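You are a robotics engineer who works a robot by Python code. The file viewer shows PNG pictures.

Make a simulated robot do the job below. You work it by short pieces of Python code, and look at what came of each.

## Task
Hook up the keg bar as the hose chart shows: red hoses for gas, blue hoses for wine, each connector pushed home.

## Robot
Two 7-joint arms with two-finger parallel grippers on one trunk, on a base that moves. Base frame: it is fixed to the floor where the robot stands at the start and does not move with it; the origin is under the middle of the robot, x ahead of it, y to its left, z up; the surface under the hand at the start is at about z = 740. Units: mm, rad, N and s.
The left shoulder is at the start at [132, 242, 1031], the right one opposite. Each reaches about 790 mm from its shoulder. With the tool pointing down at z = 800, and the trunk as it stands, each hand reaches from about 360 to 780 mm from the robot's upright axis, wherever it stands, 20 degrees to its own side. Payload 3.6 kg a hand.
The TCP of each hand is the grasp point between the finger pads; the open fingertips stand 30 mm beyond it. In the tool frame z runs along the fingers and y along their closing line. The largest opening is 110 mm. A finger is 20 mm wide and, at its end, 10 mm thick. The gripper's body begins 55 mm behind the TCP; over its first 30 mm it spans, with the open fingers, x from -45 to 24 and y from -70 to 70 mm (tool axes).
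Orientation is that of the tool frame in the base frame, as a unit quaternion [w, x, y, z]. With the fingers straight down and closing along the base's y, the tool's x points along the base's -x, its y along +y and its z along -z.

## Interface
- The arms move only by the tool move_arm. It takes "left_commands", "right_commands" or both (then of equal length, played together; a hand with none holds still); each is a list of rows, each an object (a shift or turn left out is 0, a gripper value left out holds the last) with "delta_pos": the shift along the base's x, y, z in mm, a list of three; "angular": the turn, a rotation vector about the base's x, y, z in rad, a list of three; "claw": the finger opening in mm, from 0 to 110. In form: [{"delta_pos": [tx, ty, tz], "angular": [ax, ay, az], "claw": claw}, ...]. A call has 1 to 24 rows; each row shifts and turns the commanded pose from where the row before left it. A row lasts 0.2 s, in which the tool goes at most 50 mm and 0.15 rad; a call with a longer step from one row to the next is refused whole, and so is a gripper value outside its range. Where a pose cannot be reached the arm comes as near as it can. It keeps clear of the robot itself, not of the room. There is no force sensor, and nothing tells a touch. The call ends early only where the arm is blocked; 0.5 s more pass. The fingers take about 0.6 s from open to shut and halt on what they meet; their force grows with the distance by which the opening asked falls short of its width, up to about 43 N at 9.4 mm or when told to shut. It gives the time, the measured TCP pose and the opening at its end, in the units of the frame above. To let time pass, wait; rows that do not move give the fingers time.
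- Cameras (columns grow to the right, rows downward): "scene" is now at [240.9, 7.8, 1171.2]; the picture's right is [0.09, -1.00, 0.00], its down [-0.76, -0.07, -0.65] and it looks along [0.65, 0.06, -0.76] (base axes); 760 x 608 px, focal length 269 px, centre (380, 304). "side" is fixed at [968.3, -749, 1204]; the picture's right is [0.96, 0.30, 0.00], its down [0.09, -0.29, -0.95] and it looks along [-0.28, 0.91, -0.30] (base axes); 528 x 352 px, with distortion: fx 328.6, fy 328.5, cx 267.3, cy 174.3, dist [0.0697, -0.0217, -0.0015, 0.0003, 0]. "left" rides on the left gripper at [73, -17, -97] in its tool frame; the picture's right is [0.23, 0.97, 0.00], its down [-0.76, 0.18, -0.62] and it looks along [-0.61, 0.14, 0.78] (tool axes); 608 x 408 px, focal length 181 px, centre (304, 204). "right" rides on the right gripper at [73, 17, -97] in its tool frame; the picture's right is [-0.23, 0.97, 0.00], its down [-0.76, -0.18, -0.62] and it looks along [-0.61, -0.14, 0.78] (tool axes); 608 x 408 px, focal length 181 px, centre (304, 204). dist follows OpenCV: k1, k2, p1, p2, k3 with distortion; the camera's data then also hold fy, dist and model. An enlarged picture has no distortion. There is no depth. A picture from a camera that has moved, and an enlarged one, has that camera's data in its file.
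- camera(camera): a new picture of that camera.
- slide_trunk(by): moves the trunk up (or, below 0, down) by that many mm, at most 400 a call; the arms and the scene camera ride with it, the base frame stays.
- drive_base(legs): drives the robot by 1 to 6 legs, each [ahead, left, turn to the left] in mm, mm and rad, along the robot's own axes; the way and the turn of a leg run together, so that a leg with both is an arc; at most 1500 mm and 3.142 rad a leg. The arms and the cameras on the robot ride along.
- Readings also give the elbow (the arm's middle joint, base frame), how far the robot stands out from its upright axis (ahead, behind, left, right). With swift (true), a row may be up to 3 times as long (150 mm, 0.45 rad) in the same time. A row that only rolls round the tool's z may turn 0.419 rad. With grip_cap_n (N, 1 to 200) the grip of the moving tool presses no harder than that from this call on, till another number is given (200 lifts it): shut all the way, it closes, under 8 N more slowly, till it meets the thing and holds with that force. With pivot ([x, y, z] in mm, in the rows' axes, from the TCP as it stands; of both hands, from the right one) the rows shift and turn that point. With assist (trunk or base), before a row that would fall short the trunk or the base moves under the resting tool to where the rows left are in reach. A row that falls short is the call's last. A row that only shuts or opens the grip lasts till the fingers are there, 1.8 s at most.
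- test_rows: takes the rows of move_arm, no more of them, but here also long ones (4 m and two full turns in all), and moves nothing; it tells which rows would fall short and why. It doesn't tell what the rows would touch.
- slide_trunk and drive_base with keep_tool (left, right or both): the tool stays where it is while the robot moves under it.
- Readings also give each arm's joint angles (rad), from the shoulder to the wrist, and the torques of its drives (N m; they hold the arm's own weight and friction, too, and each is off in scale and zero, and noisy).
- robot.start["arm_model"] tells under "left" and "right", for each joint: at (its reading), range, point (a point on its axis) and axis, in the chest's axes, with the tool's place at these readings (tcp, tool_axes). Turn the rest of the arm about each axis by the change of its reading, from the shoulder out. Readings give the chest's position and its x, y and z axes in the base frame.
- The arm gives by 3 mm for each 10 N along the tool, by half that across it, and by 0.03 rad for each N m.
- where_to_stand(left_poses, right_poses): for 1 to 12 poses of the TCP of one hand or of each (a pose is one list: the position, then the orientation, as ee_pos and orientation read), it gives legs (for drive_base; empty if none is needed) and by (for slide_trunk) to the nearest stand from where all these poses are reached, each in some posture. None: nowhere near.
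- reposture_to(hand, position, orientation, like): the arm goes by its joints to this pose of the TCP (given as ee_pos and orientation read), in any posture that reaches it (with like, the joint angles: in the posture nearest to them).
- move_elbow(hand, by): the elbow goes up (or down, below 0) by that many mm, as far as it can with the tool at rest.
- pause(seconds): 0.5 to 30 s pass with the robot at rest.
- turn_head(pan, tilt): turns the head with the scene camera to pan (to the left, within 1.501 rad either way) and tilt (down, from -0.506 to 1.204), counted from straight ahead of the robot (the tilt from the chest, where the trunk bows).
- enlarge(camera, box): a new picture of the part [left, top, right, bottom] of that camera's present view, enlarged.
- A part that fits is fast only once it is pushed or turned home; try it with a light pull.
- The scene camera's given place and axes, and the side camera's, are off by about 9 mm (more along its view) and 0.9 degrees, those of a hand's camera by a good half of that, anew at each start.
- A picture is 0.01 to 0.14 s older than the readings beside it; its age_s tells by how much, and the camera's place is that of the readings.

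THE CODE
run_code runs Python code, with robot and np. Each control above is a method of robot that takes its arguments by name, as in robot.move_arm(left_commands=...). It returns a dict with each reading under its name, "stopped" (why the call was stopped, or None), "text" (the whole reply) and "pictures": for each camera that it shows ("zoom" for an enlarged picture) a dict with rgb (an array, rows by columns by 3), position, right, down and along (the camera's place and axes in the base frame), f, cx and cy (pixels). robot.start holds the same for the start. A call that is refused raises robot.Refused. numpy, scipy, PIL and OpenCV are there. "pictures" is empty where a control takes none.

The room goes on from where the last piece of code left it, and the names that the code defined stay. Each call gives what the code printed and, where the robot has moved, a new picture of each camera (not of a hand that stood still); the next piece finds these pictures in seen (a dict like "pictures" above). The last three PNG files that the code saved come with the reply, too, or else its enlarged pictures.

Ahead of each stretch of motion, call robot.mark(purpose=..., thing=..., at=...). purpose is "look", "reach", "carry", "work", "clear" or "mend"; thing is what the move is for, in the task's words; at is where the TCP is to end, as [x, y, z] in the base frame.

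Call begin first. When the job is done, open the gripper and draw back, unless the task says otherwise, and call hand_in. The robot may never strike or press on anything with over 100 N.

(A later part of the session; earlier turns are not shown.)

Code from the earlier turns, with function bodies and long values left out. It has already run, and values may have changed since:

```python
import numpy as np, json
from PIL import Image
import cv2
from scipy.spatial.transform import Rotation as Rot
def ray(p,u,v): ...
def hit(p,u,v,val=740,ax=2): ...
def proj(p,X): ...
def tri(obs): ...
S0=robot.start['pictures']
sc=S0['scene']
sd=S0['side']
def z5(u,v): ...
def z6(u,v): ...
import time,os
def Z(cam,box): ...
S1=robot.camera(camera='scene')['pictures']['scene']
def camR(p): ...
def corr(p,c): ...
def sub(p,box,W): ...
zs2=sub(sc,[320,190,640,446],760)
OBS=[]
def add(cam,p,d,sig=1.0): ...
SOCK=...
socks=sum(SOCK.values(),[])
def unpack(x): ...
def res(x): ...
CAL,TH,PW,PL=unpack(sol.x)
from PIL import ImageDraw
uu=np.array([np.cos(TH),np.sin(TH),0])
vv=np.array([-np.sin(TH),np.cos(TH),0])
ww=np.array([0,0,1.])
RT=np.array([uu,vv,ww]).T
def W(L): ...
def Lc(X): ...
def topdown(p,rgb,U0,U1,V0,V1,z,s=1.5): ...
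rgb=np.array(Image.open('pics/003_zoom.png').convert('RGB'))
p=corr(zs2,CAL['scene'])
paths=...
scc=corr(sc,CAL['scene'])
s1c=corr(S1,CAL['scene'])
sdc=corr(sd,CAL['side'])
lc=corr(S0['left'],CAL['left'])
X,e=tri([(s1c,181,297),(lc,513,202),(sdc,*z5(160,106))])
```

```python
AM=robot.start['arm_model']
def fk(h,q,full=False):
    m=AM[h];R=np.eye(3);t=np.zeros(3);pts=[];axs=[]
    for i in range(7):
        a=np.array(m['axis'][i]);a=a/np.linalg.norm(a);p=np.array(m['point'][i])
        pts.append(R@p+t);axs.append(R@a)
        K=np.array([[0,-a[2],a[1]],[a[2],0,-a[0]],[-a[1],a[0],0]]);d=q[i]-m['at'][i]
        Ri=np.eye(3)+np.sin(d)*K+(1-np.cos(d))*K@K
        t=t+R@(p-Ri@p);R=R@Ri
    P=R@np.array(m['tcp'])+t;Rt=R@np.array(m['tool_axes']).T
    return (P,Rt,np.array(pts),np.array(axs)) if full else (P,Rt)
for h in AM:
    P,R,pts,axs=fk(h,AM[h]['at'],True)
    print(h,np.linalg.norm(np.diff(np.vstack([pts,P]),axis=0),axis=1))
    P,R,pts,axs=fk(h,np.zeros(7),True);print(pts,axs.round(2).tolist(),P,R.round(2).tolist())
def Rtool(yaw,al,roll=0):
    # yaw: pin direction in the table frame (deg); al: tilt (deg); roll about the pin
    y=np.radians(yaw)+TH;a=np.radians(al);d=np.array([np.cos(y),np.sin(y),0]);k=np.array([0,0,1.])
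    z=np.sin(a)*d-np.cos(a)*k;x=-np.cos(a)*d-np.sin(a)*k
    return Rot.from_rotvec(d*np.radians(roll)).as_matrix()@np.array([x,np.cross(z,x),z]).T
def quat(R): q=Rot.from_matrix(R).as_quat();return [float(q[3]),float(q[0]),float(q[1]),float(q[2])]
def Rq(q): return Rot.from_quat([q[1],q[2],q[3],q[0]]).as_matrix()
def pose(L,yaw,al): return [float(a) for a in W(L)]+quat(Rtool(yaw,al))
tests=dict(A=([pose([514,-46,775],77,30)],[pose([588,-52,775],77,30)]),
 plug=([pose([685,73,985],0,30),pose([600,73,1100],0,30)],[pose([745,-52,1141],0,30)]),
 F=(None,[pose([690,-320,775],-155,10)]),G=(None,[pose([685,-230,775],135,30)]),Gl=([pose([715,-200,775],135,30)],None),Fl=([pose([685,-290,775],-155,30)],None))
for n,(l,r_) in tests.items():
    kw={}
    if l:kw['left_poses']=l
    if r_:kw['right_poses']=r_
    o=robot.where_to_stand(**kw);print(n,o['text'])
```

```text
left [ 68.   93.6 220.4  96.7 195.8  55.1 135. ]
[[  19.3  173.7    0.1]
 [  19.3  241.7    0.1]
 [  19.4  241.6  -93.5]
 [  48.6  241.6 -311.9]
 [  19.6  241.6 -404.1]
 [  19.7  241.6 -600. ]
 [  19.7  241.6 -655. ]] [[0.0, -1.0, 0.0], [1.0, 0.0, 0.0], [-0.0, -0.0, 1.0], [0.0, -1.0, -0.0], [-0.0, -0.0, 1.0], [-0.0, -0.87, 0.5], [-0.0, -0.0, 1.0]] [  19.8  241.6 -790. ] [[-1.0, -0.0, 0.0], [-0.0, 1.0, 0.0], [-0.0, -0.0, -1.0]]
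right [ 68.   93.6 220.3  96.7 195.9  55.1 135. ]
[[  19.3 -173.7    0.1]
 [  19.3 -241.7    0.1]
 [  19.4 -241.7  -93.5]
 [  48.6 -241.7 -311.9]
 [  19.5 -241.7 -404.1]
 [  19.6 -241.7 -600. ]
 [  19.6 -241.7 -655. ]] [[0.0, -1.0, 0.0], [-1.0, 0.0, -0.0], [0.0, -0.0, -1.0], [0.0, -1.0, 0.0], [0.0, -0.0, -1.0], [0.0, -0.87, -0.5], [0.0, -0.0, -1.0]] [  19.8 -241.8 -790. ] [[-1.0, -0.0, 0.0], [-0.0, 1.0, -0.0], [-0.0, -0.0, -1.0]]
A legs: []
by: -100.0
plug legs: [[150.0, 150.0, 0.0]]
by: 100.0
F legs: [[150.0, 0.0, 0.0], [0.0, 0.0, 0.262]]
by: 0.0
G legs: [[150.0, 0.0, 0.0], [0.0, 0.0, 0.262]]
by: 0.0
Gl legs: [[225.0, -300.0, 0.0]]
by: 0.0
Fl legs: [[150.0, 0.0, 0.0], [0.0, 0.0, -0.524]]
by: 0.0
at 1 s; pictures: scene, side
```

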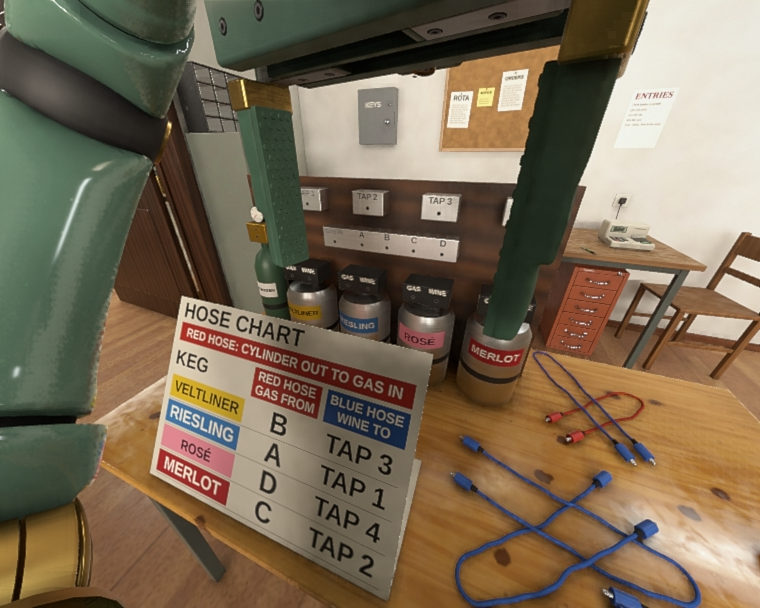

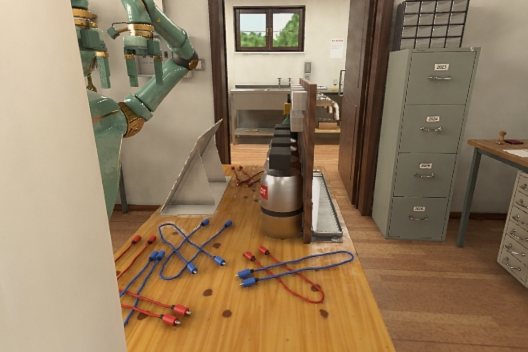

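```python
print('legR',Lc(hit(scc,498,463,0)),Lc(hit(scc,494,456,0)),'legL',Lc(hit(scc,184,524,0)),Lc(hit(scc,185,512,0)),Lc(hit(s1c,218,580,0)))
for z in (200,300,400): print('base front',z,hit(scc,375,548,z),hit(scc,472,600,z),hit(scc,283,600,z))
a=Z('side',[60,0,240,120])
b=Z('side',[40,70,280,230])
c=Z('right',[220,0,400,120])
```

```text
legR [ 366.7 -529.7    0. ] [ 391.6 -524.5    0. ] legL [353.5 601.1   0. ] [387.  607.8   0. ] [358.4 613.   -0. ]
base front 200 [205.   17.4 200. ] [ 131.  -230.9  200. ] [ 91.  233.8 200. ]
base front 300 [208.1  17.1 300. ] [ 141.6 -205.9  300. ] [105.7 211.3 300. ]
base front 400 [211.1  16.7 400. ] [ 152.2 -180.8  400. ] [120.4 188.9 400. ]
at 1 s; pictures: 031_zoom.png, 032_zoom.png, 033_zoom.png
```

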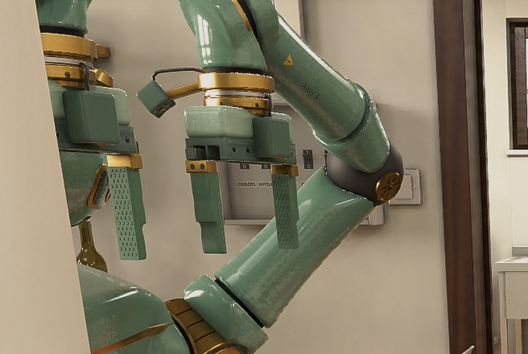

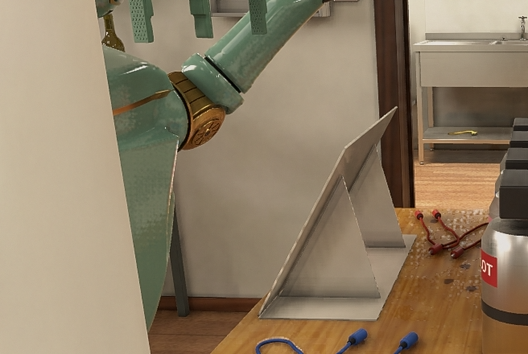

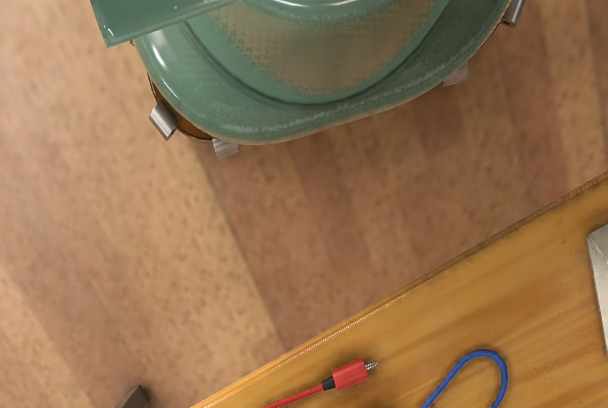

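```python
bb=corr(b,CAL['side'])
for uv in [(140,55),(175,100),(180,145),(170,250),(150,325)]:
    print(uv,hit(bb,*uv,0,1),hit(bb,*uv,-100,1),hit(bb,*uv,80,1))
aa=corr(a,CAL['side'])
for n,uv in dict(camL=(136,95),camB=(157,118),camT=(153,80),flangeR=(273,85),flangeL=(203,80),bodyR=(291,120),ftipL=(205,252),ftipL2=(226,252)).items():
    print(n,hit(aa,*uv,113,1)-np.array([323.5,130,1184.6]),hit(aa,*uv,75,1)-np.array([323.5,130,1184.6]))
def ik(h,P,R,q0,it=60,fix=None):
    q=np.array(q0,float);rg=np.array(AM[h]['range'])
    for _ in range(it):
        p,r,pts,axs=fk(h,q,True)
        e=np.r_[(P-p)/300,Rot.from_matrix(R@r.T).as_rotvec()]
        if np.linalg.norm(e)<2e-4: return q,True
        J=np.vstack([np.cross(axs,p-pts).T/300,axs.T])
        if fix is not None: J[:,fix]=0
        for _2 in range(2):
            dq=J.T@np.linalg.solve(J@J.T+1e-4*np.eye(6),e)
            bad=((q+dq<rg[:,0])&(q<=rg[:,0]+1e-6))|((q+dq>rg[:,1])&(q>=rg[:,1]-1e-6))
            if not bad.any():break
            J[:,bad]=0
        dq*=min(1,.4/np.abs(dq).max());q=np.clip(q+dq,rg[:,0],rg[:,1])
    return q,False
def chest(U,V,hd=0,z=1036,bow=18.25,xo=110):
    y=TH+np.radians(hd);Rz=Rot.from_euler('z',y).as_matrix()
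    return W([U,V,0])+Rz@np.array([xo,0,z]),Rz@Rot.from_euler('y',np.radians(bow)).as_matrix()
rng=np.random.default_rng(0)
def sols(h,L,R,ch,n=40):
    c,Rc=ch;P=Rc.T@(W(L)-c);Rr=Rc.T@R;rg=np.array(AM[h]['range']);out=[]
    for i in range(n):
        q,ok=ik(h,P,Rr,rg[:,0]+(rg[:,1]-rg[:,0])*rng.uniform(.1,.9,7))
        if ok:
            pts=fk(h,q,True)[2];out.append((q,Lc(Rc@pts[3]+c),np.minimum(q-rg[:,0],rg[:,1]-q).min()))
    return sorted(out,key=lambda t:-t[2])
def show(h,L,yaw,al,ch,k=4,roll=0):
    s=sols(h,L,Rtool(yaw,al,roll),ch);print(h,L,yaw,al,len(s))
    for q,e,m in s[:k]: print('   ',q.round(2).tolist(),e,round(m,2))
ch=chest(100,-60)
show('left',[514,-46,775],77,30,ch);show('right',[588,-52,775],77,30,ch)
show('left',[685,73,985],0,30,ch);show('right',[745,-52,1141],0,30,ch)
```

```text
(140, 55) [ 283.5    0.  1137.2] [ 375.2 -100.  1145.9] [ 210.    80.  1130.2]
(175, 100) [ 326.3    0.  1084.2] [ 412.3 -100.  1100. ] [ 257.5   80.  1071.6]
(180, 145) [ 324.8    0.  1028.4] [ 411.1 -100.  1051.6] [ 255.8   80.  1009.7]
(170, 250) [286.4   0.  885.7] [ 377.8 -100.   928.1] [213.3  80.  851.8]
(150, 325) [234.   0. 770.] [ 332.4 -100.   827.9] [155.3  80.  723.8]
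camL [-102.6  -17.   116.7] [-69.5 -55.  112.3]
camB [-81.3 -17.   95.3] [-49.2 -55.   91.8]
camT [-80.3 -17.  129.5] [-48.2 -55.  124.5]
flangeR [ 53.8 -17.  120.8] [ 79.9 -55.  116.2]
flangeL [-22.9 -17.  127.6] [  6.6 -55.  122.7]
bodyR [ 69.7 -17.   90. ] [ 95.1 -55.   86.8]
ftipL [-44.2 -17.  -31.2] [-13.7 -55.  -29.1]
ftipL2 [-19.1 -17.  -30.9] [ 10.2 -55.  -28.8]
left [514, -46, 775] 77 30 4
    [1.82, -0.04, -1.8, 1.77, -2.58, 2.41, -0.88] [ 537.8  140.3 1002.8] 0.28
    [2.09, -0.14, -2.03, 1.77, -2.05, 1.92, -0.59] [ 530.1  112.4 1078.9] 0.26
    [1.77, -0.03, -1.75, 1.77, -2.72, 2.53, -0.98] [536.5 143.6 987.3] 0.14
    [1.66, -0.02, -1.66, 1.77, 2.63, -2.86, -1.84] [531.1 147.9 956.3] 0.0
right [588, -52, 775] 77 30 27
    [1.94, 0.45, -1.93, 1.96, 1.58, -0.84, 0.46] [ 520.9 -413.9 1035.8] 0.56
    [1.94, 0.46, -1.92, 1.96, 1.58, -0.85, 0.46] [ 520.7 -414.6 1033.8] 0.56
    [1.62, 0.51, -1.57, 1.96, 1.57, -1.2, 0.46] [ 505.4 -427.3  954.6] 0.56
    [1.19, 0.4, -1.07, 1.96, 1.56, -1.7, 0.46] [ 464.8 -400.4  849.6] 0.56
left [685, 73, 985] 0 30 18
    [2.15, 0.62, -1.5, 1.9, 1.95, -1.9, 1.88] [ 489.2  340.1 1101.6] 0.61
    [1.86, 0.56, -1.14, 1.9, 1.99, -2.28, 2.02] [ 506.8  325.5 1034.9] 0.58
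    [2.4, 0.61, -1.8, 1.9, -2.14, 1.61, -2.31] [ 469.7  336.2 1157. ] 0.57
    [1.72, 0.49, -0.96, 1.9, 2.06, -2.54, 2.13] [513.5 308.1 999. ] 0.32
right [745, -52, 1141] 0 30 12
    [2.37, -0.02, -1.37, 0.93, 2.14, -2.11, 1.67] [ 501.5 -266.3 1179.4] 0.38
    [2.19, -0.1, -0.98, 0.93, 1.95, -2.44, 1.81] [ 517.5 -247.7 1138.3] 0.31
    [2.67, -0.06, -2.01, 0.93, 2.56, -1.65, 1.38] [ 456.1 -257.1 1240.6] 0.29
    [2.15, -0.13, -0.87, 0.93, 1.9, -2.54, 1.85] [ 519.6 -239.8 1127.9] 0.27
at 1 s; pictures: none, as the robot has not moved
```

```python
def show2(h,L,yaw,al,ch,roll=0,n=60):
    s=sols(h,L,Rtool(yaw,al,roll),ch,n);print(h,L,yaw,al)
    for sg in (1,-1):
        t=[x for x in s if np.sign(x[0][5])==sg and x[0][2]<0.3]
        if t:
            q,e,m=t[0];zs=[x[1][2] for x in t]
            print('   br',sg,q.round(2).tolist(),e,round(m,2),'elbow z',round(min(zs)),round(max(zs)))
ch=chest(110,0,z=1150,bow=10,xo=65)
show2('right',[588,-52,775],77,30,ch);show2('right',[685,73,985],0,30,ch);show2('right',[745,-52,1141],0,30,ch);show2('right',[745,82,1062],0,30,ch)
ch=chest(110,-280,z=1150,bow=10,xo=65)
for h in('left','right'):
    show2(h,[550,-440,775],-18,30,ch);show2(h,[392,-165,775],90,30,ch);show2(h,[440,-245,775],90,30,ch);show2(h,[560,-255,775],-45,30,ch)
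    show2(h,[695,-215,775],135,30,ch);show2(h,[685,-305,775],-158,10,ch)
```

```text
right [588, -52, 775] 77 30
   br 1 [1.02, 0.56, -1.28, 1.71, -2.35, 1.21, 2.49] [ 408.1 -385.2  968.5] 0.51 elbow z 853 1060
   br -1 [0.87, 0.51, -1.06, 1.71, 1.42, -1.37, -0.01] [ 386.6 -371.5  936.4] 0.8 elbow z 853 1174
right [685, 73, 985] 0 30
   br 1 [1.87, -0.04, -1.72, 1.35, -2.42, 1.63, -2.17] [ 502.9 -201.3 1180.8] 0.36 elbow z 989 1308
   br -1 [1.76, -0.03, -1.58, 1.35, 1.62, -1.77, 1.95] [ 505.1 -203.8 1150. ] 0.37 elbow z 989 1308
code14:21: RuntimeWarning: divide by zero encountered in scalar divide
  dq*=min(1,.4/np.abs(dq).max());q=np.clip(q+dq,rg[:,0],rg[:,1])
right [745, -52, 1141] 0 30
   br 1 [2.35, 0.17, -2.02, 1.26, -1.75, 1.4, -2.51] [ 457.8 -268.4 1313.8] 0.5 elbow z 1084 1314
   br -1 [2.38, 0.16, -2.07, 1.26, 2.22, -1.36, 1.41] [ 454.2 -264.9 1319.8] 0.5 elbow z 1084 1369
right [745, 82, 1062] 0 30
   br 1 [1.9, -0.17, -1.54, 0.91, -2.44, 1.71, -2.56] [ 492.3 -158.8 1195.1] 0.23 elbow z 1164 1246
   br -1 [1.92, -0.17, -1.58, 0.91, 1.78, -1.68, 1.62] [ 491.5 -158.9 1200.1] 0.23 elbow z 1096 1276
left [550, -440, 775] -18 30
   br 1 [0.76, -0.24, -1.21, 1.37, 2.64, 1.78, -2.75] [ 366.7 -138.6  905.2] 0.16 elbow z 889 1115
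   br -1 [1.1, -0.18, -1.59, 1.37, 0.93, -1.66, 1.81] [ 435.2 -123.4  965.6] 0.22 elbow z 885 1084
left [392, -165, 775] 90 30
   br 1 [1.57, 0.11, -2.17, 2.05, -2.43, 1.94, -0.15] [ 499.   -27.8 1075.3] 0.39 elbow z 861 1075
   br -1 [1.33, 0.24, -1.95, 2.05, 2.06, -2.37, -1.87] [ 473.1    8.3 1011.9] 0.46 elbow z 861 1096
left [440, -245, 775] 90 30
   br 1 [1.51, -0.06, -2.05, 1.7, -2.41, 2.04, -0.4] [ 492.7  -83.6 1063.1] 0.34 elbow z 965 1109
   br -1 [1.32, 0.02, -1.85, 1.7, 2.13, -2.41, -2.0] [ 475.   -61.4 1009.8] 0.42 elbow z 965 1176
left [560, -255, 775] -45 30
   br 1 [0.23, -0.13, -0.4, 1.92, 2.65, 1.86, 2.17] [239.1 -89.5 840.8] 0.21 elbow z 841 1162
   br -1 [1.45, 0.47, -1.94, 1.92, 0.93, -1.04, 1.32] [ 469.8   77.5 1053.1] 0.6 elbow z 841 1182
left [695, -215, 775] 135 30
left [685, -305, 775] -158 10
right [550, -440, 775] -18 30
   br 1 [0.9, 0.65, -1.36, 2.08, 2.79, 2.01, -2.17] [ 374.8 -687.2  951.4] 0.07 elbow z 837 1154
   br -1 [0.29, 0.28, -0.62, 2.08, 0.58, -2.11, 1.65] [ 252.4 -590.3  846.6] 0.43 elbow z 834 1131
right [392, -165, 775] 90 30
   br 1 [1.71, -0.12, -2.27, 1.94, -2.63, 0.67, -2.29] [ 500.2 -462.3 1116.2] 0.23 elbow z 870 1167
   br -1 [1.03, 0.17, -1.66, 1.94, 1.1, -1.32, 0.6] [ 428.9 -547.3  940.9] 0.57 elbow z 840 1032
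right [440, -245, 775] 90 30
   br 1 [1.64, 0.25, -2.21, 2.02, -2.5, 0.66, -2.73] [ 498.3 -576.6 1096. ] 0.28 elbow z 862 1166
   br -1 [1.36, 0.39, -1.91, 2.02, 1.14, -0.94, 0.5] [ 467.4 -615.3 1025.4] 0.49 elbow z 836 1083
right [560, -255, 775] -45 30
   br 1 [0.9, -0.1, -1.29, 1.42, 2.32, 2.55, -2.18] [ 405.3 -463.2  922.8] 0.3 elbow z 880 1153
   br -1 [0.7, -0.18, -1.05, 1.42, 0.88, -2.56, 2.77] [ 358.5 -440.   892.9] 0.22 elbow z 880 917
right [695, -215, 775] 135 30
right [685, -305, 775] -158 10
   br 1 [1.47, -0.2, -1.87, 0.43, -1.92, 1.67, -0.26] [ 480.8 -433.  1056.9] 0.2 elbow z 1018 1077
   br -1 [1.4, -0.19, -1.55, 0.43, 1.94, -1.77, -2.34] [ 477.6 -435.  1045.5] 0.21 elbow z 1018 1068
at 1 s; pictures: none, as the robot has not moved
```

```python
for p_,uvs in ((scc,[(606,302),(760,140),(655,351),(760,269)]),(sdc,[(76,0),(100,175),(127,350)])):
    for uv in uvs:
        o,d=ray(p_,*uv);o=Lc(o);d=Lc(d);print(o,np.degrees(np.arctan2(d[1],d[0])).round(1),np.degrees(np.arcsin(d[2])).round(1))
robot.mark(purpose='reach',thing='blue hose connector',at=W([588,-52,775]).tolist())
r=robot.slide_trunk(by=120)
print(r['text'])
```

```text
[ 231.7  -41.4 1178.7] -60.8 -35.0
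[ 231.7  -41.4 1178.7] -60.4 -11.1
[ 231.7  -41.4 1178.7] -71.9 -36.9
[ 231.7  -41.4 1178.7] -70.8 -22.5
[ 766.9 -953.1 1202.1] 120.5 8.6
[ 766.9 -953.1 1202.1] 121.4 -15.7
[ 766.9 -953.1 1202.1] 121.3 -41.6
time: 3.4
left_ee_pos: [324.3, 130.9, 1304.2]
left_orientation: [0.002, -0.001, 1.0, -0.001]
left_gripper_width: 109.8
left_joint angles: [2.67, 0.565, -1.51, 1.737, -1.642, 2.485, -2.747]
left_joint torques: [9.78, -0.98, 4.43, -3.76, 0.19, 0.07, -0.03]
left_elbow: [249.8, 385.5, 1375.2]
right_ee_pos: [332.2, -105.1, 1306.0]
right_orientation: [0.0, 0.0, 1.0, 0.003]
right_gripper_width: 110.0
right_joint angles: [2.662, 0.489, -1.52, 1.676, -1.618, 2.438, -2.712]
right_joint torques: [11.04, -0.49, 4.18, -4.42, 0.02, 0.12, -0.05]
right_elbow: [262.2, -362.0, 1377.7]
trunk travel left (down, up): [-270.0, 493.0]
robot x, y, heading: [2.8, 2.5, 0.003]
stands out: [386.0, 274.0, 448.0, 425.0]
chest position: [66.2, -0.0, 1153.6]
chest axes: [[0.9838, 0.0, -0.1791], [0.0, 1.0, -0.0001], [0.1791, 0.0001, 0.9838]]
head pan, tilt: [0.62, 0.501]
at 3 s; pictures: scene, right, left, side
```

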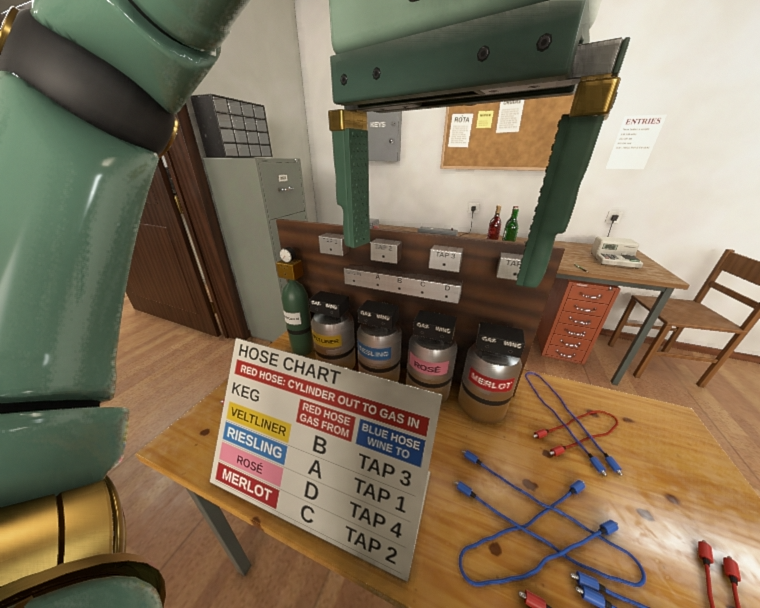

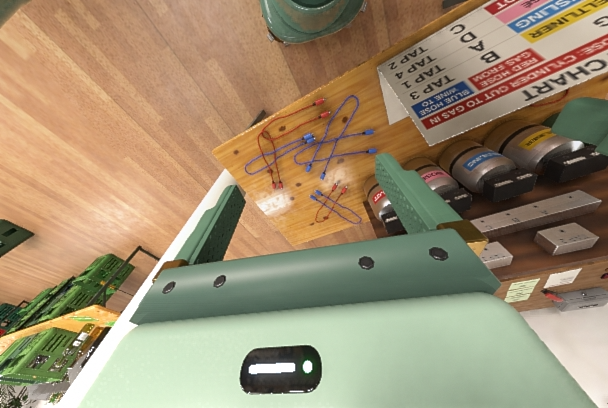

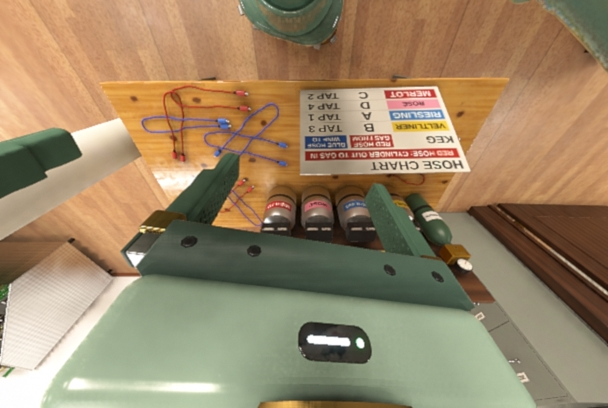

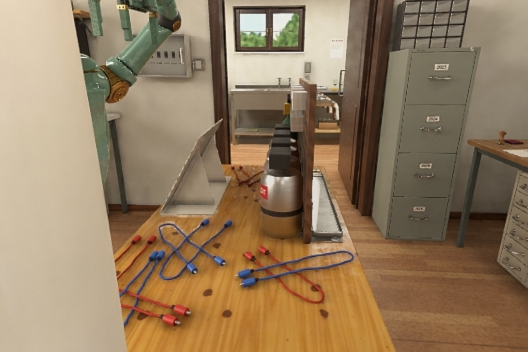

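```python
def meta(p): return {k:v for k,v in p.items() if k!='rgb'}
SZ=dict(scene=(760,608),side=(528,352),left=(608,408),right=(608,408))
def zoom_at(cam,X,base=None,k=6):
    p=base if base is not None else robot.camera(camera=cam)['pictures'][cam]
    uv=proj(corr(p,CAL[cam]),X);w,h=SZ[cam];bw,bh=int(round(w/k)),int(round(h/k))
    l=int(np.clip(uv[0]-bw/2,0,w-bw));t=int(np.clip(uv[1]-bh/2,0,h-bh))
    return Z(cam,[l,t,l+bw,t+bh])
def rect(p,rgb,X0,e1,e2,half=15,s=10,half2=None):
    half2=half2 or half
    g=np.arange(-half*s,half*s+1)/s;g2=np.arange(-half2*s,half2*s+1)/s
    X=X0+g[None,:,None]*e1+g2[:,None,None]*e2-np.array(p['position']);c=X@camR(p)
    mx=(p['cx']+p['f']*c[...,0]/c[...,2]).astype('f4');my=(p['cy']+p['f']*c[...,1]/c[...,2]).astype('f4')
    return cv2.remap(np.ascontiguousarray(rgb),mx,my,cv2.INTER_CUBIC,borderMode=cv2.BORDER_REPLICATE)
def tmpl(kind,s=10):
    g=np.arange(-6*s,6*s+1)/s;r=np.hypot(*np.meshgrid(g,g))
    v=dict(keg=(.1,.8,.2),man=(.1,.55,.9),tap=(.1,.55,.9),cyl=(.1,.7,.45))[kind]
    return cv2.GaussianBlur(np.where(r<3.3,v[0],np.where(r<4,v[1],v[2])).astype('f4'),(0,0),2.5)
KIND={n:g for g,ns in SOCK.items() for n in ns}
def find_sock(cam,z,n,X0=None,half=13):
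    p=corr(z,CAL[cam]);X0=PW[n] if X0 is None else X0
    im=rect(p,z['rgb'],X0,-vv,-ww,half);g=im.astype('f4').mean(2)
    m=cv2.matchTemplate(g,tmpl(KIND[n]),cv2.TM_CCOEFF_NORMED);_,sc_,_,(i,j)=cv2.minMaxLoc(m)
    a,b=(i+60)/10-half,(j+60)/10-half;X=X0-vv*a-ww*b
    vis=im.copy();cv2.circle(vis,(i+60,j+60),47,(0,255,0),1);cv2.putText(vis,f'{n} {sc_:.2f}',(3,14),0,.5,(255,0,255),1)
    return proj(p,X),X,sc_,vis
def montage(ims,name='m.png',cols=6,sz=170):
    ims=[cv2.resize(i,(sz,sz),interpolation=cv2.INTER_AREA) for i in ims]
    while len(ims)%cols: ims.append(np.zeros_like(ims[0]))
    Image.fromarray(np.vstack([np.hstack(ims[i:i+cols]) for i in range(0,len(ims),cols)])).save(name)
def scan(cam,names,thr=.6,k=6):
    base=robot.camera(camera=cam)['pictures'][cam];out={};vis=[];z=None
    for n in names:
        if z is not None:
            uv=proj(corr(z,CAL[cam]),PW[n]);h,w=z['rgb'].shape[:2]
        if z is None or not(50<uv[0]<w-50 and 50<uv[1]<h-50): z=zoom_at(cam,PW[n],base,k)
        uv,X,s_,v=find_sock(cam,z,n);vis.append(v)
        print(cam,n,round(s_,2),Lc(X-PW[n]))
        if s_>thr: out[n]=(meta(z),uv)
    return out,vis
o1,v1=scan('scene',socks)
o2,v2=scan('right',['RosG','RieW','RieG','VelW','VelG','C','B','A','IN','T3','T2'])
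o3,v3=scan('left',['MerW','MerG','RosW','RosG','RieW','RieG','OUT'])
montage(v1+v2+v3)
zl=Z('left',[380,160,470,220]);Image.fromarray(zl['rgb']).save('zl.png')
for cam,uvs in (('right',[(228,172),(100,335)]),('left',[(127,118),(134,160),(10,238)])):
    for uv in uvs:
        o,d=ray(corr(seen[cam],CAL[cam]),*uv);o=Lc(o);d=Lc(d);print(cam,o,np.degrees(np.arctan2(d[1],d[0])).round(1),np.degrees(np.arcsin(d[2])).round(1))
```

```text
scene MerW 0.95 [-0.   0.7  0.7]
scene MerG 0.95 [-0.   0.6  0.7]
scene RosW 0.92 [-0.   0.2  0.7]
scene RosG 0.92 [-0.   0.5  0.7]
scene RieW 0.93 [-0.   0.2  0.7]
scene RieG 0.93 [-0.   0.5  0.7]
scene VelW 0.93 [-0.   0.3  0.6]
scene VelG 0.93 [-0.   0.8  0.6]
scene D 0.98 [-0.   0.4  0.5]
scene C 0.98 [-0.   0.7  0.6]
scene B 0.97 [-0.   0.4  0.5]
scene A 0.97 [-0.   0.6  0.5]
scene IN 0.92 [-0.   0.5  0.5]
scene T4 0.78 [-0.   0.6  0.3]
scene T3 0.96 [-0.   0.6  0.3]
scene T2 0.95 [-0.   0.4  0.4]
scene T1 0.88 [-0.   0.4  0.5]
scene OUT 0.59 [-0.   5.2  6.7]
right RosG 0.91 [ 0.  -2.6  0.6]
right RieW 0.89 [ 0.  -3.   0.5]
right RieG 0.94 [ 0.  -2.7  0.5]
right VelW 0.92 [ 0.  -2.8  0.4]
right VelG 0.89 [-0.  -2.2  0.3]
right C 0.93 [-0.  -2.4  0. ]
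right B 0.89 [ 0.  -2.7  0. ]
right A 0.92 [ 0.  -2.6  0. ]
right IN 0.83 [ 0.  -2.7  0. ]
right T3 0.89 [-0.  -2.4 -0.3]
right T2 0.91 [ 0.  -2.8 -0.2]
left MerW 0.86 [ 0.   0.  -0.9]
left MerG 0.85 [-0.   0.2 -0.7]
left RosW 0.78 [-0.   0.1 -0.5]
left RosG 0.84 [-0.   0.5 -0.3]
left RieW 0.84 [-0.   0.3 -0.1]
left RieG 0.83 [-0.   0.6  0.1]
left OUT 0.26 [0.  1.5 5.4]
right [ 232.8 -148.  1402.1] -67.3 -54.2
right [ 232.8 -148.  1402.1] -70.1 -11.4
left [ 265.8   52.9 1406.7] -76.1 -46.6
left [ 265.8   52.9 1406.7] -65.8 -41.8
left [ 265.8   52.9 1406.7] -65.2 -20.0
at 3 s; pictures: m.png, zl.png
```

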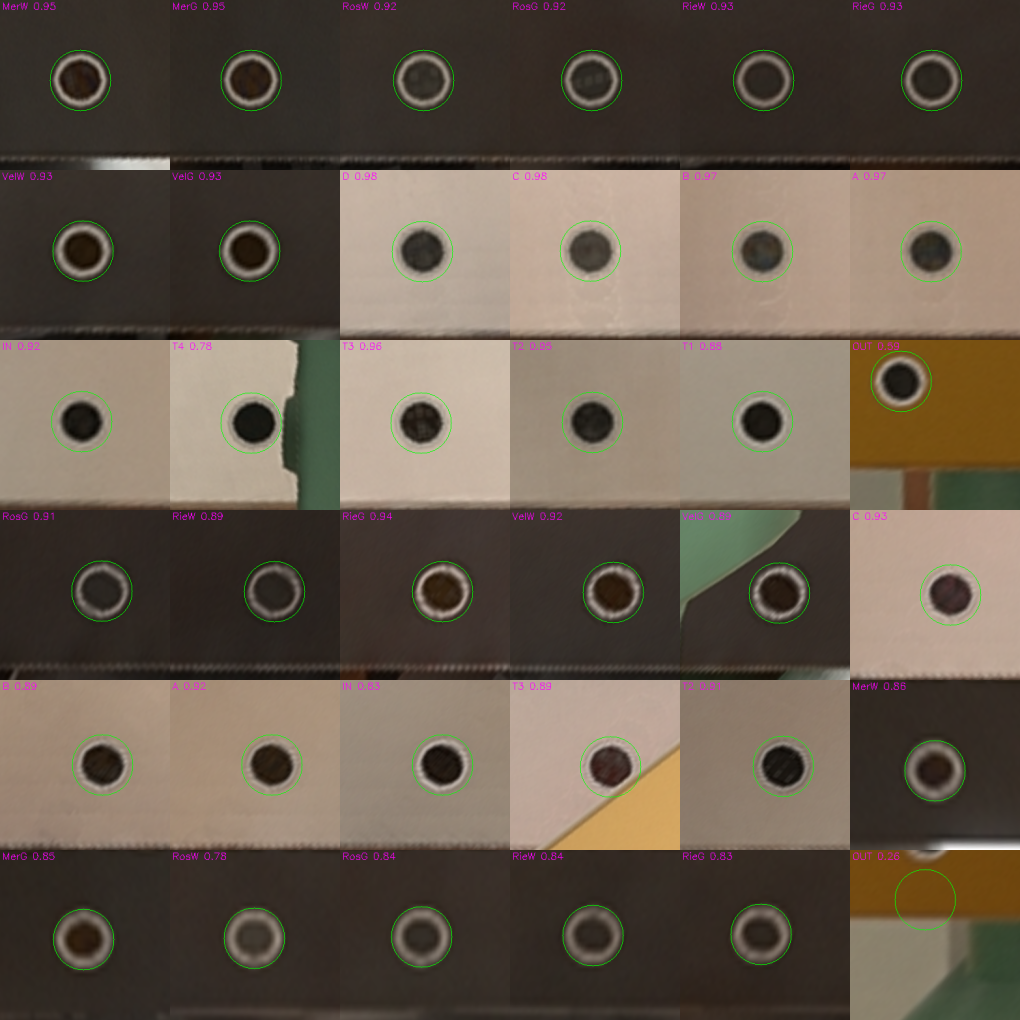

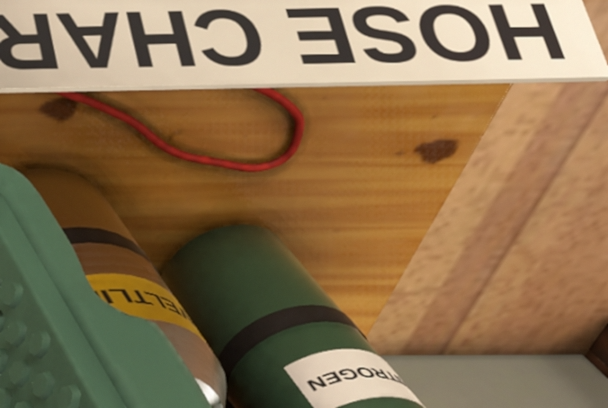

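```python
for cam,o in (('scene',o1),('right',o2),('left',o3)):
    for n,(m_,uv) in o.items(): OBS.append((cam,m_,n,uv,1.0))
a=Z('left',[220,0,400,120]);b=Z('side',[60,40,200,240]);c=Z('right',[220,0,400,120])
```

```text
at 3 s; pictures: 061_zoom.png, 062_zoom.png, 063_zoom.png
```

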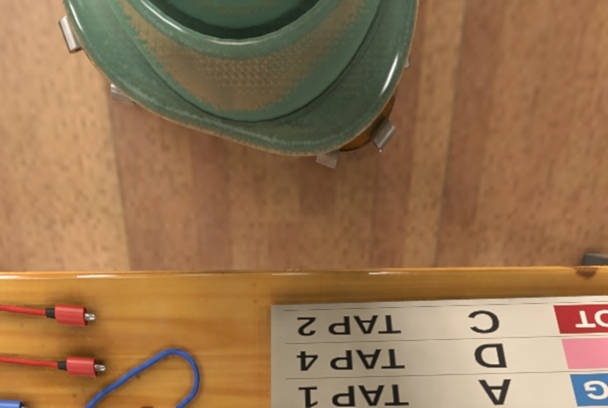

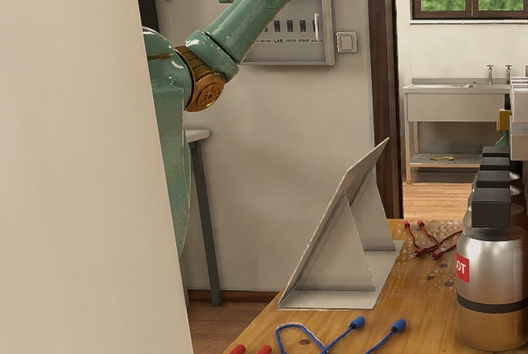

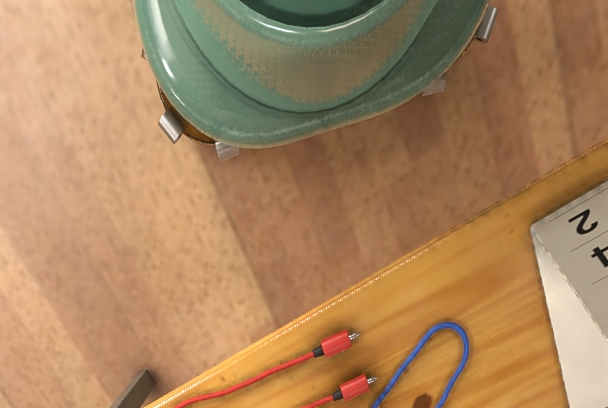

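```python
lcc=corr(a,CAL['left']);bb=corr(b,CAL['side'])
for z in(740,900,1100): print('left top row',z,hit(lcc,245,0,z),hit(lcc,245,55,z))
for uv in [(183,110),(189,170),(186,225),(178,260)]: print(uv,hit(bb,*uv,80,1),hit(bb,*uv,120,1))
LAST={}
def upd(r):
    for k,v in r.items():
        if k not in('pictures','text'): LAST[k]=v
    return r
upd(r)
def cur(h): return np.array(LAST[h+'_ee_pos'],float),Rq(LAST[h+'_orientation'])
def ypr(R,al=30):
    a=np.radians(al);d=Lc(-np.cos(a)*R[:,0]+np.sin(a)*R[:,2]);y=Lc(R[:,1])
    return np.degrees([np.arctan2(d[1],d[0]),np.arcsin(d[2]),np.arcsin(y[2])])
def base():
    x,y,hd=LAST['robot x, y, heading'];L=Lc([x,y,0]);return np.array([L[0],L[1],np.degrees(hd-TH)])
def stat(hs=('left','right')):
    for h in hs:
        P,R=cur(h);print(h,'tcp',Lc(P),'yaw/pitch/roll',ypr(R),'w',LAST[h+'_gripper_width'],'elbow',Lc(LAST[h+'_elbow']),'q',np.round(LAST[h+'_joint angles'],2).tolist())
    print('base',base(),'chest',Lc(LAST['chest position']),'t',LAST['time'],'stopped',LAST.get('stopped'))
def drive(U,V,hd=0,**kw):
    x,y,h0=LAST['robot x, y, heading'];d=W([U,V,0])[:2]-np.array([x,y]);c,s=np.cos(h0),np.sin(h0)
    d=np.array([c*d[0]+s*d[1],-s*d[0]+c*d[1]]);ph=TH+np.radians(hd)-h0
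    if abs(ph)>1e-4:
        M=np.array([[np.sin(ph),-(1-np.cos(ph))],[1-np.cos(ph),np.sin(ph)]])/ph;d=np.linalg.solve(M,d)
    r=upd(robot.drive_base(legs=[[float(d[0]),float(d[1]),float(ph)]],**kw));return r
def mkrows(h,wps,vmax=42,wmax=.135,n=None,ease=True,start=None):
    # wps: list of (table-frame position, rotation or None, claw or None); corners are rounded
    P,R=start or cur(h);Ps=[P];Rs=[R];Cs=[LAST[h+'_gripper_width']];anyc=False
    for w in wps:
        Ps.append(W(w[0]));Rs.append(Rs[-1] if w[1] is None else w[1])
        c=w[2] if len(w)>2 else None;anyc|=c is not None;Cs.append(Cs[-1] if c is None else c)
    T=[0]
    for i in range(1,len(Ps)):
        T.append(T[-1]+max(np.linalg.norm(Ps[i]-Ps[i-1])/vmax,np.linalg.norm(Rot.from_matrix(Rs[i]@Rs[i-1].T).as_rotvec())/wmax,1e-3))
    T=np.array(T);need=int(np.ceil(T[-1]+(1 if ease and T[-1]>1.5 else 0)))
    if n=='need': return need
    n=max(n or 0,need)
    wt=np.ones(n)
    if ease and n>=3 and T[-1]>1.5: wt[0]=wt[-1]=.5
    ts=np.r_[0,np.cumsum(wt)]/wt.sum()*T[-1];rows=[];pp,pr=P,R
    for t in ts[1:]:
        i=min(np.searchsorted(T,t-1e-9),len(T)-1);i=max(i,1);f=(t-T[i-1])/(T[i]-T[i-1])
        p=Ps[i-1]+f*(Ps[i]-Ps[i-1]);r_=Rot.from_rotvec(f*Rot.from_matrix(Rs[i]@Rs[i-1].T).as_rotvec()).as_matrix()@Rs[i-1]
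        row=dict(delta_pos=(p-pp).tolist(),angular=Rot.from_matrix(r_@pr.T).as_rotvec().tolist())
        if anyc: row['claw']=float(np.clip(Cs[i-1]+f*(Cs[i]-Cs[i-1]),0,110))
        rows.append(row);pp,pr=p,r_
    return rows
def go(left=None,right=None,test=False,vmax=42,wmax=.135,n=None,**kw):
    H={h:w for h,w in(('left',left),('right',right)) if w}
    n=max([n or 0]+[mkrows(h,w,vmax,wmax,'need') for h,w in H.items()])
    rows={h:mkrows(h,w,vmax,wmax,n) for h,w in H.items()}
    if n<=24:
        t=robot.test_rows(**{h+'_commands':r_ for h,r_ in rows.items()})
        if test: print(n,'rows:',t['text']);return t
    for i in range(0,n,24):
        r=upd(robot.move_arm(**{h+'_commands':r_[i:i+24] for h,r_ in rows.items()},**kw))
        if r['stopped']: print('STOPPED',r['stopped']);break
    return r
def mark(purpose,thing,L): robot.mark(purpose=purpose,thing=thing,at=[float(a) for a in W(L)])
ch=chest(125,0,z=1153.6,bow=10.3,xo=64)
show2('right',[565,-150,860],77,30,ch);show2('right',[588,-52,775],77,30,ch);show2('right',[685,73,985],0,30,ch);show2('right',[745,-52,1141],0,30,ch)
t=go(right=[(Lc(cur('right')[0])+[50,0,0],None)],test=True);print({k:v for k,v in t.items() if k!='pictures'})
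```

```text
left top row 740 [142.2  57.5 740. ] [170.   62.7 740. ]
left top row 900 [167.2  71.  900. ] [188.3  74.9 900. ]
left top row 1100 [ 198.3   87.8 1100. ] [ 211.1   90.2 1100. ]
(183, 110) [ 207.3   80.  1107. ] [ 170.5  120.  1102.4]
(189, 170) [ 201.5   80.  1003.9] [164.4 120.  994.3]
(186, 225) [176.8  80.  901.5] [138.5 120.  886.9]
(178, 260) [146.1  80.  830.9] [106.3 120.  812.9]
right [565, -150, 860] 77 30
   br 1 [0.77, 0.81, -0.79, 2.06, -2.4, 1.59, 2.25] [ 352.9 -453.8  970.8] 0.45 elbow z 854 1180
   br -1 [1.8, 0.91, -2.08, 2.06, 1.69, -0.74, -0.05] [ 419.1 -473.3 1147.6] 0.45 elbow z 854 1215
right [588, -52, 775] 77 30
   br 1 [1.26, 0.61, -1.63, 1.76, -2.21, 0.95, 2.73] [ 448.  -396.  1020.7] 0.27 elbow z 871 1176
   br -1 [1.29, 0.61, -1.67, 1.76, 1.44, -0.91, 0.1] [ 451.9 -395.5 1027.5] 0.75 elbow z 852 1176
right [685, 73, 985] 0 30
   br 1 [2.04, -0.07, -1.93, 1.41, -2.17, 1.42, -1.99] [ 507.8 -193.4 1227.7] 0.33 elbow z 982 1318
   br -1 [1.76, -0.02, -1.58, 1.41, 1.62, -1.8, 2.01] [ 519.5 -207.8 1152.6] 0.39 elbow z 982 1318
right [745, -52, 1141] 0 30
   br 1 [2.33, 0.21, -1.96, 1.35, -1.84, 1.45, -2.46] [ 473.2 -281.2 1312.4] 0.54 elbow z 1222 1312
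   br -1 [1.84, 0.21, -1.18, 1.35, 1.84, -2.16, 1.76] [ 516.6 -280.6 1188.2] 0.61 elbow z 1099 1188
2 rows: every row is in reach
{'stopped': None, 'text': 'every row is in reach', 'every row is in reach': ''}
at 3 s; pictures: scene, side
```

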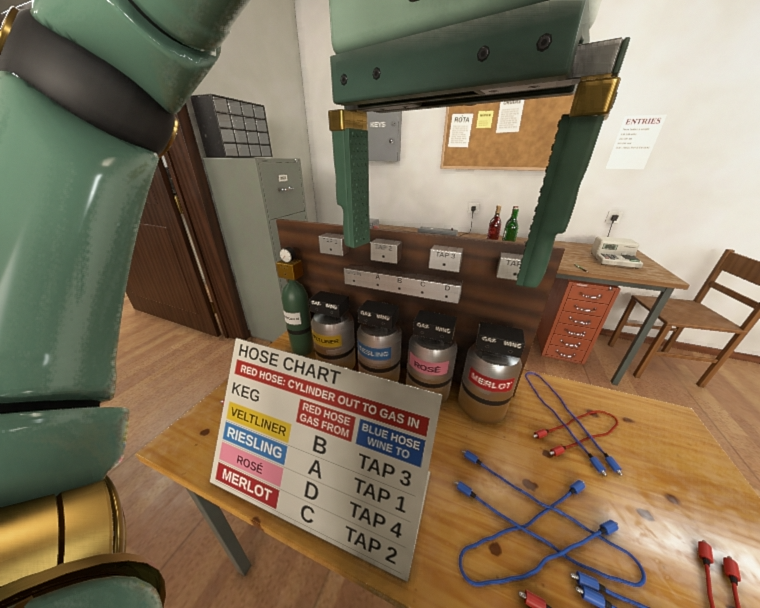

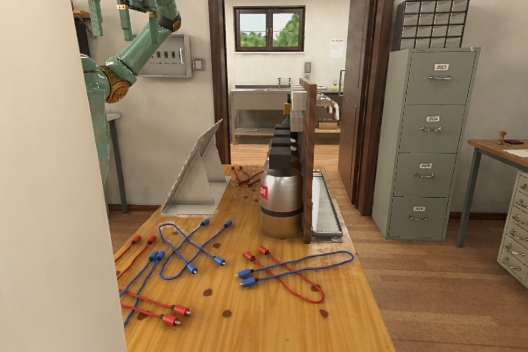

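```python
mark('reach','blue hose connector',[588,-52,775])
r=drive(125,0);stat()
def chnow(): return np.array(LAST['chest position']),np.array(LAST['chest axes']).T
def jpath(h,q0,q1,ch=None,n=9):
    c,Rc=ch or chnow()
    for t in np.linspace(0,1,n):
        P,R,pts,_=fk(h,np.array(q0)*(1-t)+np.array(q1)*t,True);print('  tcp',Lc(Rc@P+c),'wrist',Lc(Rc@pts[5]+c),'elbow',Lc(Rc@pts[3]+c))
def ikL(h,L,R,q0,ch=None):
    c,Rc=ch or chnow();return ik(h,Rc.T@(W(L)-c),Rc.T@R,q0,200)
q1,ok=ikL('right',[572,-110,860],Rtool(77,30),[1.5,.8,-1.8,2,1.5,-.9,0]);print(q1.round(2).tolist(),ok)
jpath('right',LAST['right_joint angles'],q1)
o1,v1=scan('scene',socks);montage(v1)
```

```text
left tcp [ 445.1  129.2 1305.3] yaw/pitch/roll [  0.  -29.6   0.1] w 109.8 elbow [ 373.4  381.2 1374.5] q [2.67, 0.57, -1.51, 1.74, -1.64, 2.49, -2.75]
right tcp [ 453.4 -108.5 1305.9] yaw/pitch/roll [ -0.2 -30.4  -0.1] w 110.0 elbow [ 380.7 -363.5 1380.8] q [2.66, 0.48, -1.52, 1.67, -1.62, 2.44, -2.72]
base [121.4  -4.4   0. ] chest [ 186.2   -2.5 1155. ] t 5.8 stopped None
[1.57, 0.83, -1.78, 2.01, 1.63, -0.94, 0.1] True
  tcp [ 452.6 -108.6 1306.8] wrist [ 453.2 -108.8 1496.8] elbow [ 380.6 -364.3 1381.6]
  tcp [ 458.8  -71.9 1270.1] wrist [ 501.3 -120.8 1448.8] elbow [ 407.2 -376.5 1351. ]
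  tcp [ 458.9  -27.6 1258.3] wrist [ 540.3 -132.8 1393.9] elbow [ 428.4 -388.6 1317.1]
  tcp [ 480.4    9.4 1267.4] wrist [ 569.2 -144.8 1333.9] elbow [ 443.7 -400.3 1281.1]
  tcp [ 539.1   27.  1266.8] wrist [ 587.3 -156.8 1270.6] elbow [ 453.  -411.9 1243.8]
  tcp [ 617.8   19.5 1219.6] wrist [ 594.3 -168.6 1206.1] elbow [ 456.2 -423.1 1206.4]
  tcp [ 671.7  -11.  1113.4] wrist [ 590.2 -180.2 1142.3] elbow [ 453.5 -434.  1169.9]
  tcp [659.  -57.1 976.1] wrist [ 575.3 -191.6 1081.1] elbow [ 445.2 -444.5 1135.1]
  tcp [ 572. -110.  860.] wrist [ 550.6 -202.6 1024.5] elbow [ 431.8 -454.7 1103.1]
scene MerW 0.93 [-0.   1.1  1.1]
scene MerG 0.93 [-0.   0.9  1.1]
scene RosW 0.84 [-0.   0.3  1. ]
scene RosG 0.92 [-0.   0.6  1. ]
scene RieW 0.93 [0.  0.1 0.9]
scene RieG 0.94 [-0.   0.4  0.9]
scene VelW 0.95 [-0.   0.1  0.9]
scene VelG 0.94 [-0.   0.6  0.8]
scene D 0.98 [-0.   0.5  0.6]
scene C 0.99 [-0.   0.7  0.6]
scene B 0.98 [-0.   0.4  0.5]
scene A 0.96 [-0.   0.4  0.5]
scene IN 0.91 [-0.   0.4  0.5]
scene T4 0.94 [-0.   0.3  0.2]
scene T3 0.98 [-0.   0.6  0.2]
scene T2 0.96 [-0.   0.3  0.3]
scene T1 0.87 [0.  0.2 0.4]
scene OUT 0.26 [-0.  1.  1.]
at 6 s; pictures: scene, right, left, side, m.png
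```

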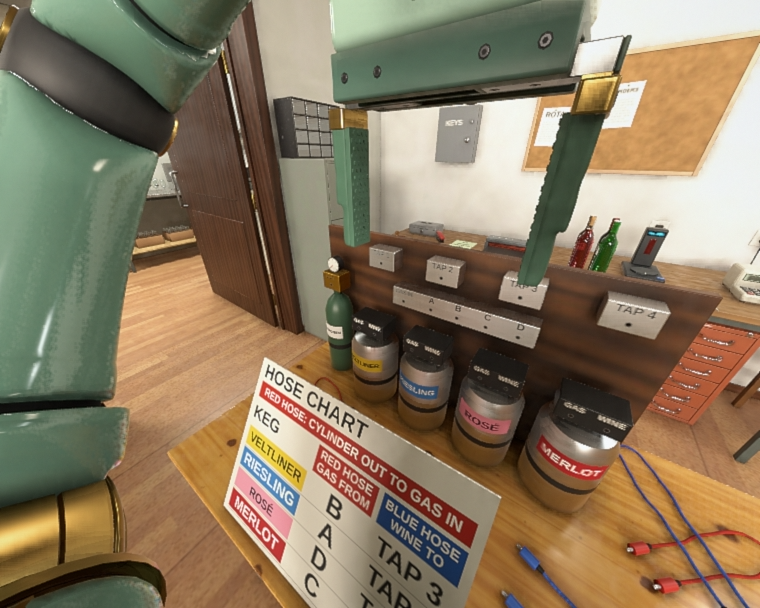

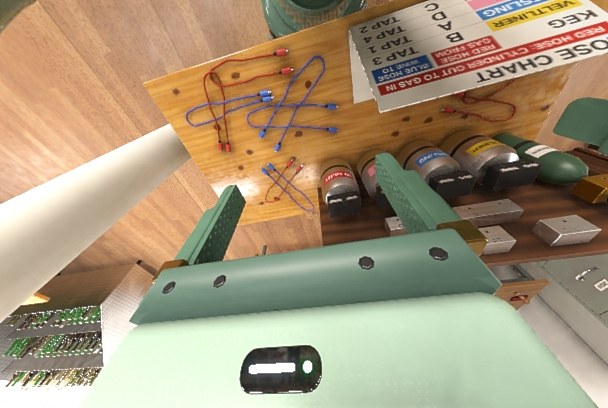

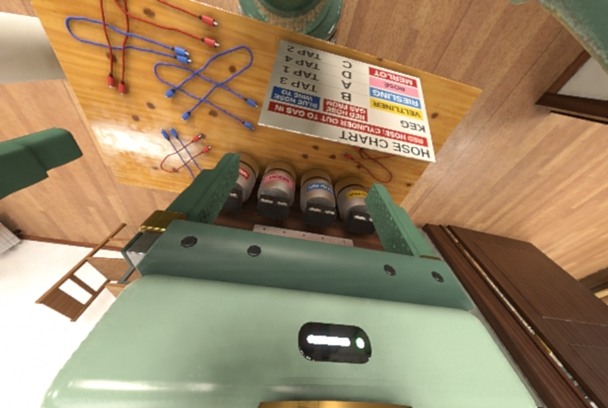

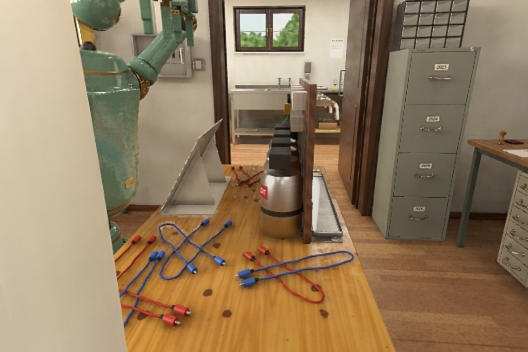

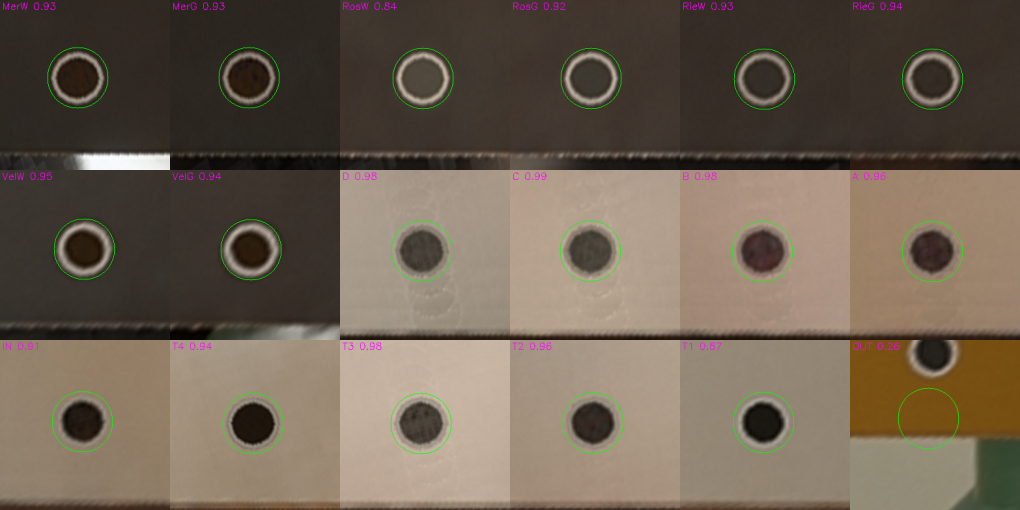

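```python
for n,(m_,uv) in o1.items(): OBS.append(('scene',m_,n,uv,1.0))
PW['OUT']=W([700,497,1060])
def addscan(cam,names,thr=.7,k=6):
    o,v=scan(cam,names,thr,k)
    for n,(m_,uv) in o.items(): OBS.append((cam,m_,n,uv,1.0))
    return v
KIND['OUT']='cyl'
def tmpl(kind,s=10):
    g=np.arange(-6*s,6*s+1)/s;r=np.hypot(*np.meshgrid(g,g))
    v=dict(keg=(.1,.8,.2),man=(.1,.55,.9),tap=(.1,.55,.9),cyl=(.1,.9,.35))[kind]
    return cv2.GaussianBlur(np.where(r<3.2,v[0],np.where(r<4.1,v[1],v[2])).astype('f4'),(0,0),2.5)
v=addscan('scene',['OUT'])+addscan('right',['MerW','MerG','RieW','RieG','VelW','VelG','OUT'])
montage(v)
def camtop(cam,U0,U1,V0,V1,z=745,s=2,name='top.png',k=None):
    base_=robot.camera(camera=cam)['pictures'][cam];p=corr(base_,CAL[cam]);w,h=SZ[cam]
    uv=np.array([proj(p,W([U,V,z])) for U in(U0,U1) for V in (V0,V1)]);l,t=np.clip(uv.min(0),0,None);r_,b_=np.minimum(uv.max(0),[w,h])
    zz=Z(cam,[l,t,r_,b_]);topdown(corr(zz,CAL[cam]),zz['rgb'],U0,U1,V0,V1,z,s).save(name);return zz
camtop('left',450,720,280,660,name='tl.png');camtop('right',450,720,280,660,name='tr.png')
for L,yaw,q0 in (([520,-200,960],60,[1.7,.8,-1.8,2,1.5,-.9,0]),([500,-190,900],77,[1.3,.8,-1.5,2,1.5,-.9,0])):
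    q1,ok=ikL('right',L,Rtool(yaw,30),q0);print(q1.round(2).tolist(),ok)
    jpath('right',LAST['right_joint angles'],q1)
```

```text
scene OUT 0.16 [-0.  -2.5  6.9]
right MerW 0.92 [ 0.  -0.4  1.6]
right MerG 0.93 [ 0.  -0.7  1.6]
right RieW 0.94 [-0.  -1.5  1.1]
right RieG 0.93 [ 0.  -1.1  1.1]
right VelW 0.9 [ 0.  -1.1  0.9]
right VelG 0.92 [ 0.  -0.4  0.7]
right OUT 0.17 [-0.  -1.9 -4.7]
[1.88, 1.25, -1.82, 2.4, 1.73, -1.09, 0.42] True
  tcp [ 452.6 -108.6 1306.8] wrist [ 453.2 -108.8 1496.8] elbow [ 380.6 -364.3 1381.6]
  tcp [ 451.1  -84.7 1274.8] wrist [ 486.5 -136.1 1454.3] elbow [ 394.3 -391.4 1353.2]
  tcp [ 441.9  -51.7 1269.2] wrist [ 511.6 -162.6 1406.9] elbow [ 402.3 -417.1 1322.8]
  tcp [ 452.9  -26.9 1288.2] wrist [ 527.8 -187.7 1356.5] elbow [ 404.3 -441.3 1291.4]
  tcp [ 501.5  -24.  1302. ] wrist [ 534.5 -211.1 1304.9] elbow [ 400.2 -463.8 1260.3]
  tcp [ 572.4  -47.8 1271.9] wrist [ 531.7 -232.6 1254.1] elbow [ 390.3 -484.2 1230.5]
  tcp [ 621.5  -92.9 1183.5] wrist [ 519.8 -251.8 1205.9] elbow [ 374.7 -502.4 1203.3]
  tcp [ 606.6 -147.1 1062.5] wrist [ 499.6 -268.5 1162.2] elbow [ 354.2 -518.2 1179.6]
  tcp [ 520. -200.  960.] wrist [ 472.4 -282.3 1124.5] elbow [ 329.5 -531.6 1160.3]
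[1.41, 1.22, -1.53, 2.34, 1.72, -1.1, 0.03] True
  tcp [ 452.6 -108.6 1306.8] wrist [ 453.2 -108.8 1496.8] elbow [ 380.6 -364.3 1381.6]
  tcp [ 454.1  -80.9 1270. ] wrist [ 497.  -136.2 1446.7] elbow [ 405.4 -390.5 1342.9]
  tcp [ 447.9  -46.6 1263.5] wrist [ 529.6 -162.4 1390.2] elbow [ 420.7 -415.4 1300.9]
  tcp [ 465.7  -23.8 1281.2] wrist [ 549.9 -187.1 1329.8] elbow [ 426.1 -438.9 1258. ]
  tcp [ 523.1  -24.2 1286.7] wrist [ 557.6 -210.2 1268.4] elbow [ 421.8 -460.7 1216.7]
  tcp [ 597.4  -49.2 1239.5] wrist [ 553.1 -231.5 1208.8] elbow [ 408.6 -480.6 1179.3]
  tcp [ 638.6  -91.4 1131.6] wrist [ 537.4 -250.7 1153.6] elbow [ 387.8 -498.6 1147.6]
  tcp [ 605.9 -140.6  999.5] wrist [ 511.9 -267.8 1104.9] elbow [ 361.1 -514.3 1123.4]
  tcp [ 500. -190.  900.] wrist [ 478.6 -282.6 1064.5] elbow [ 330.7 -527.8 1107.8]
at 6 s; pictures: m.png, tl.png, tr.png
```

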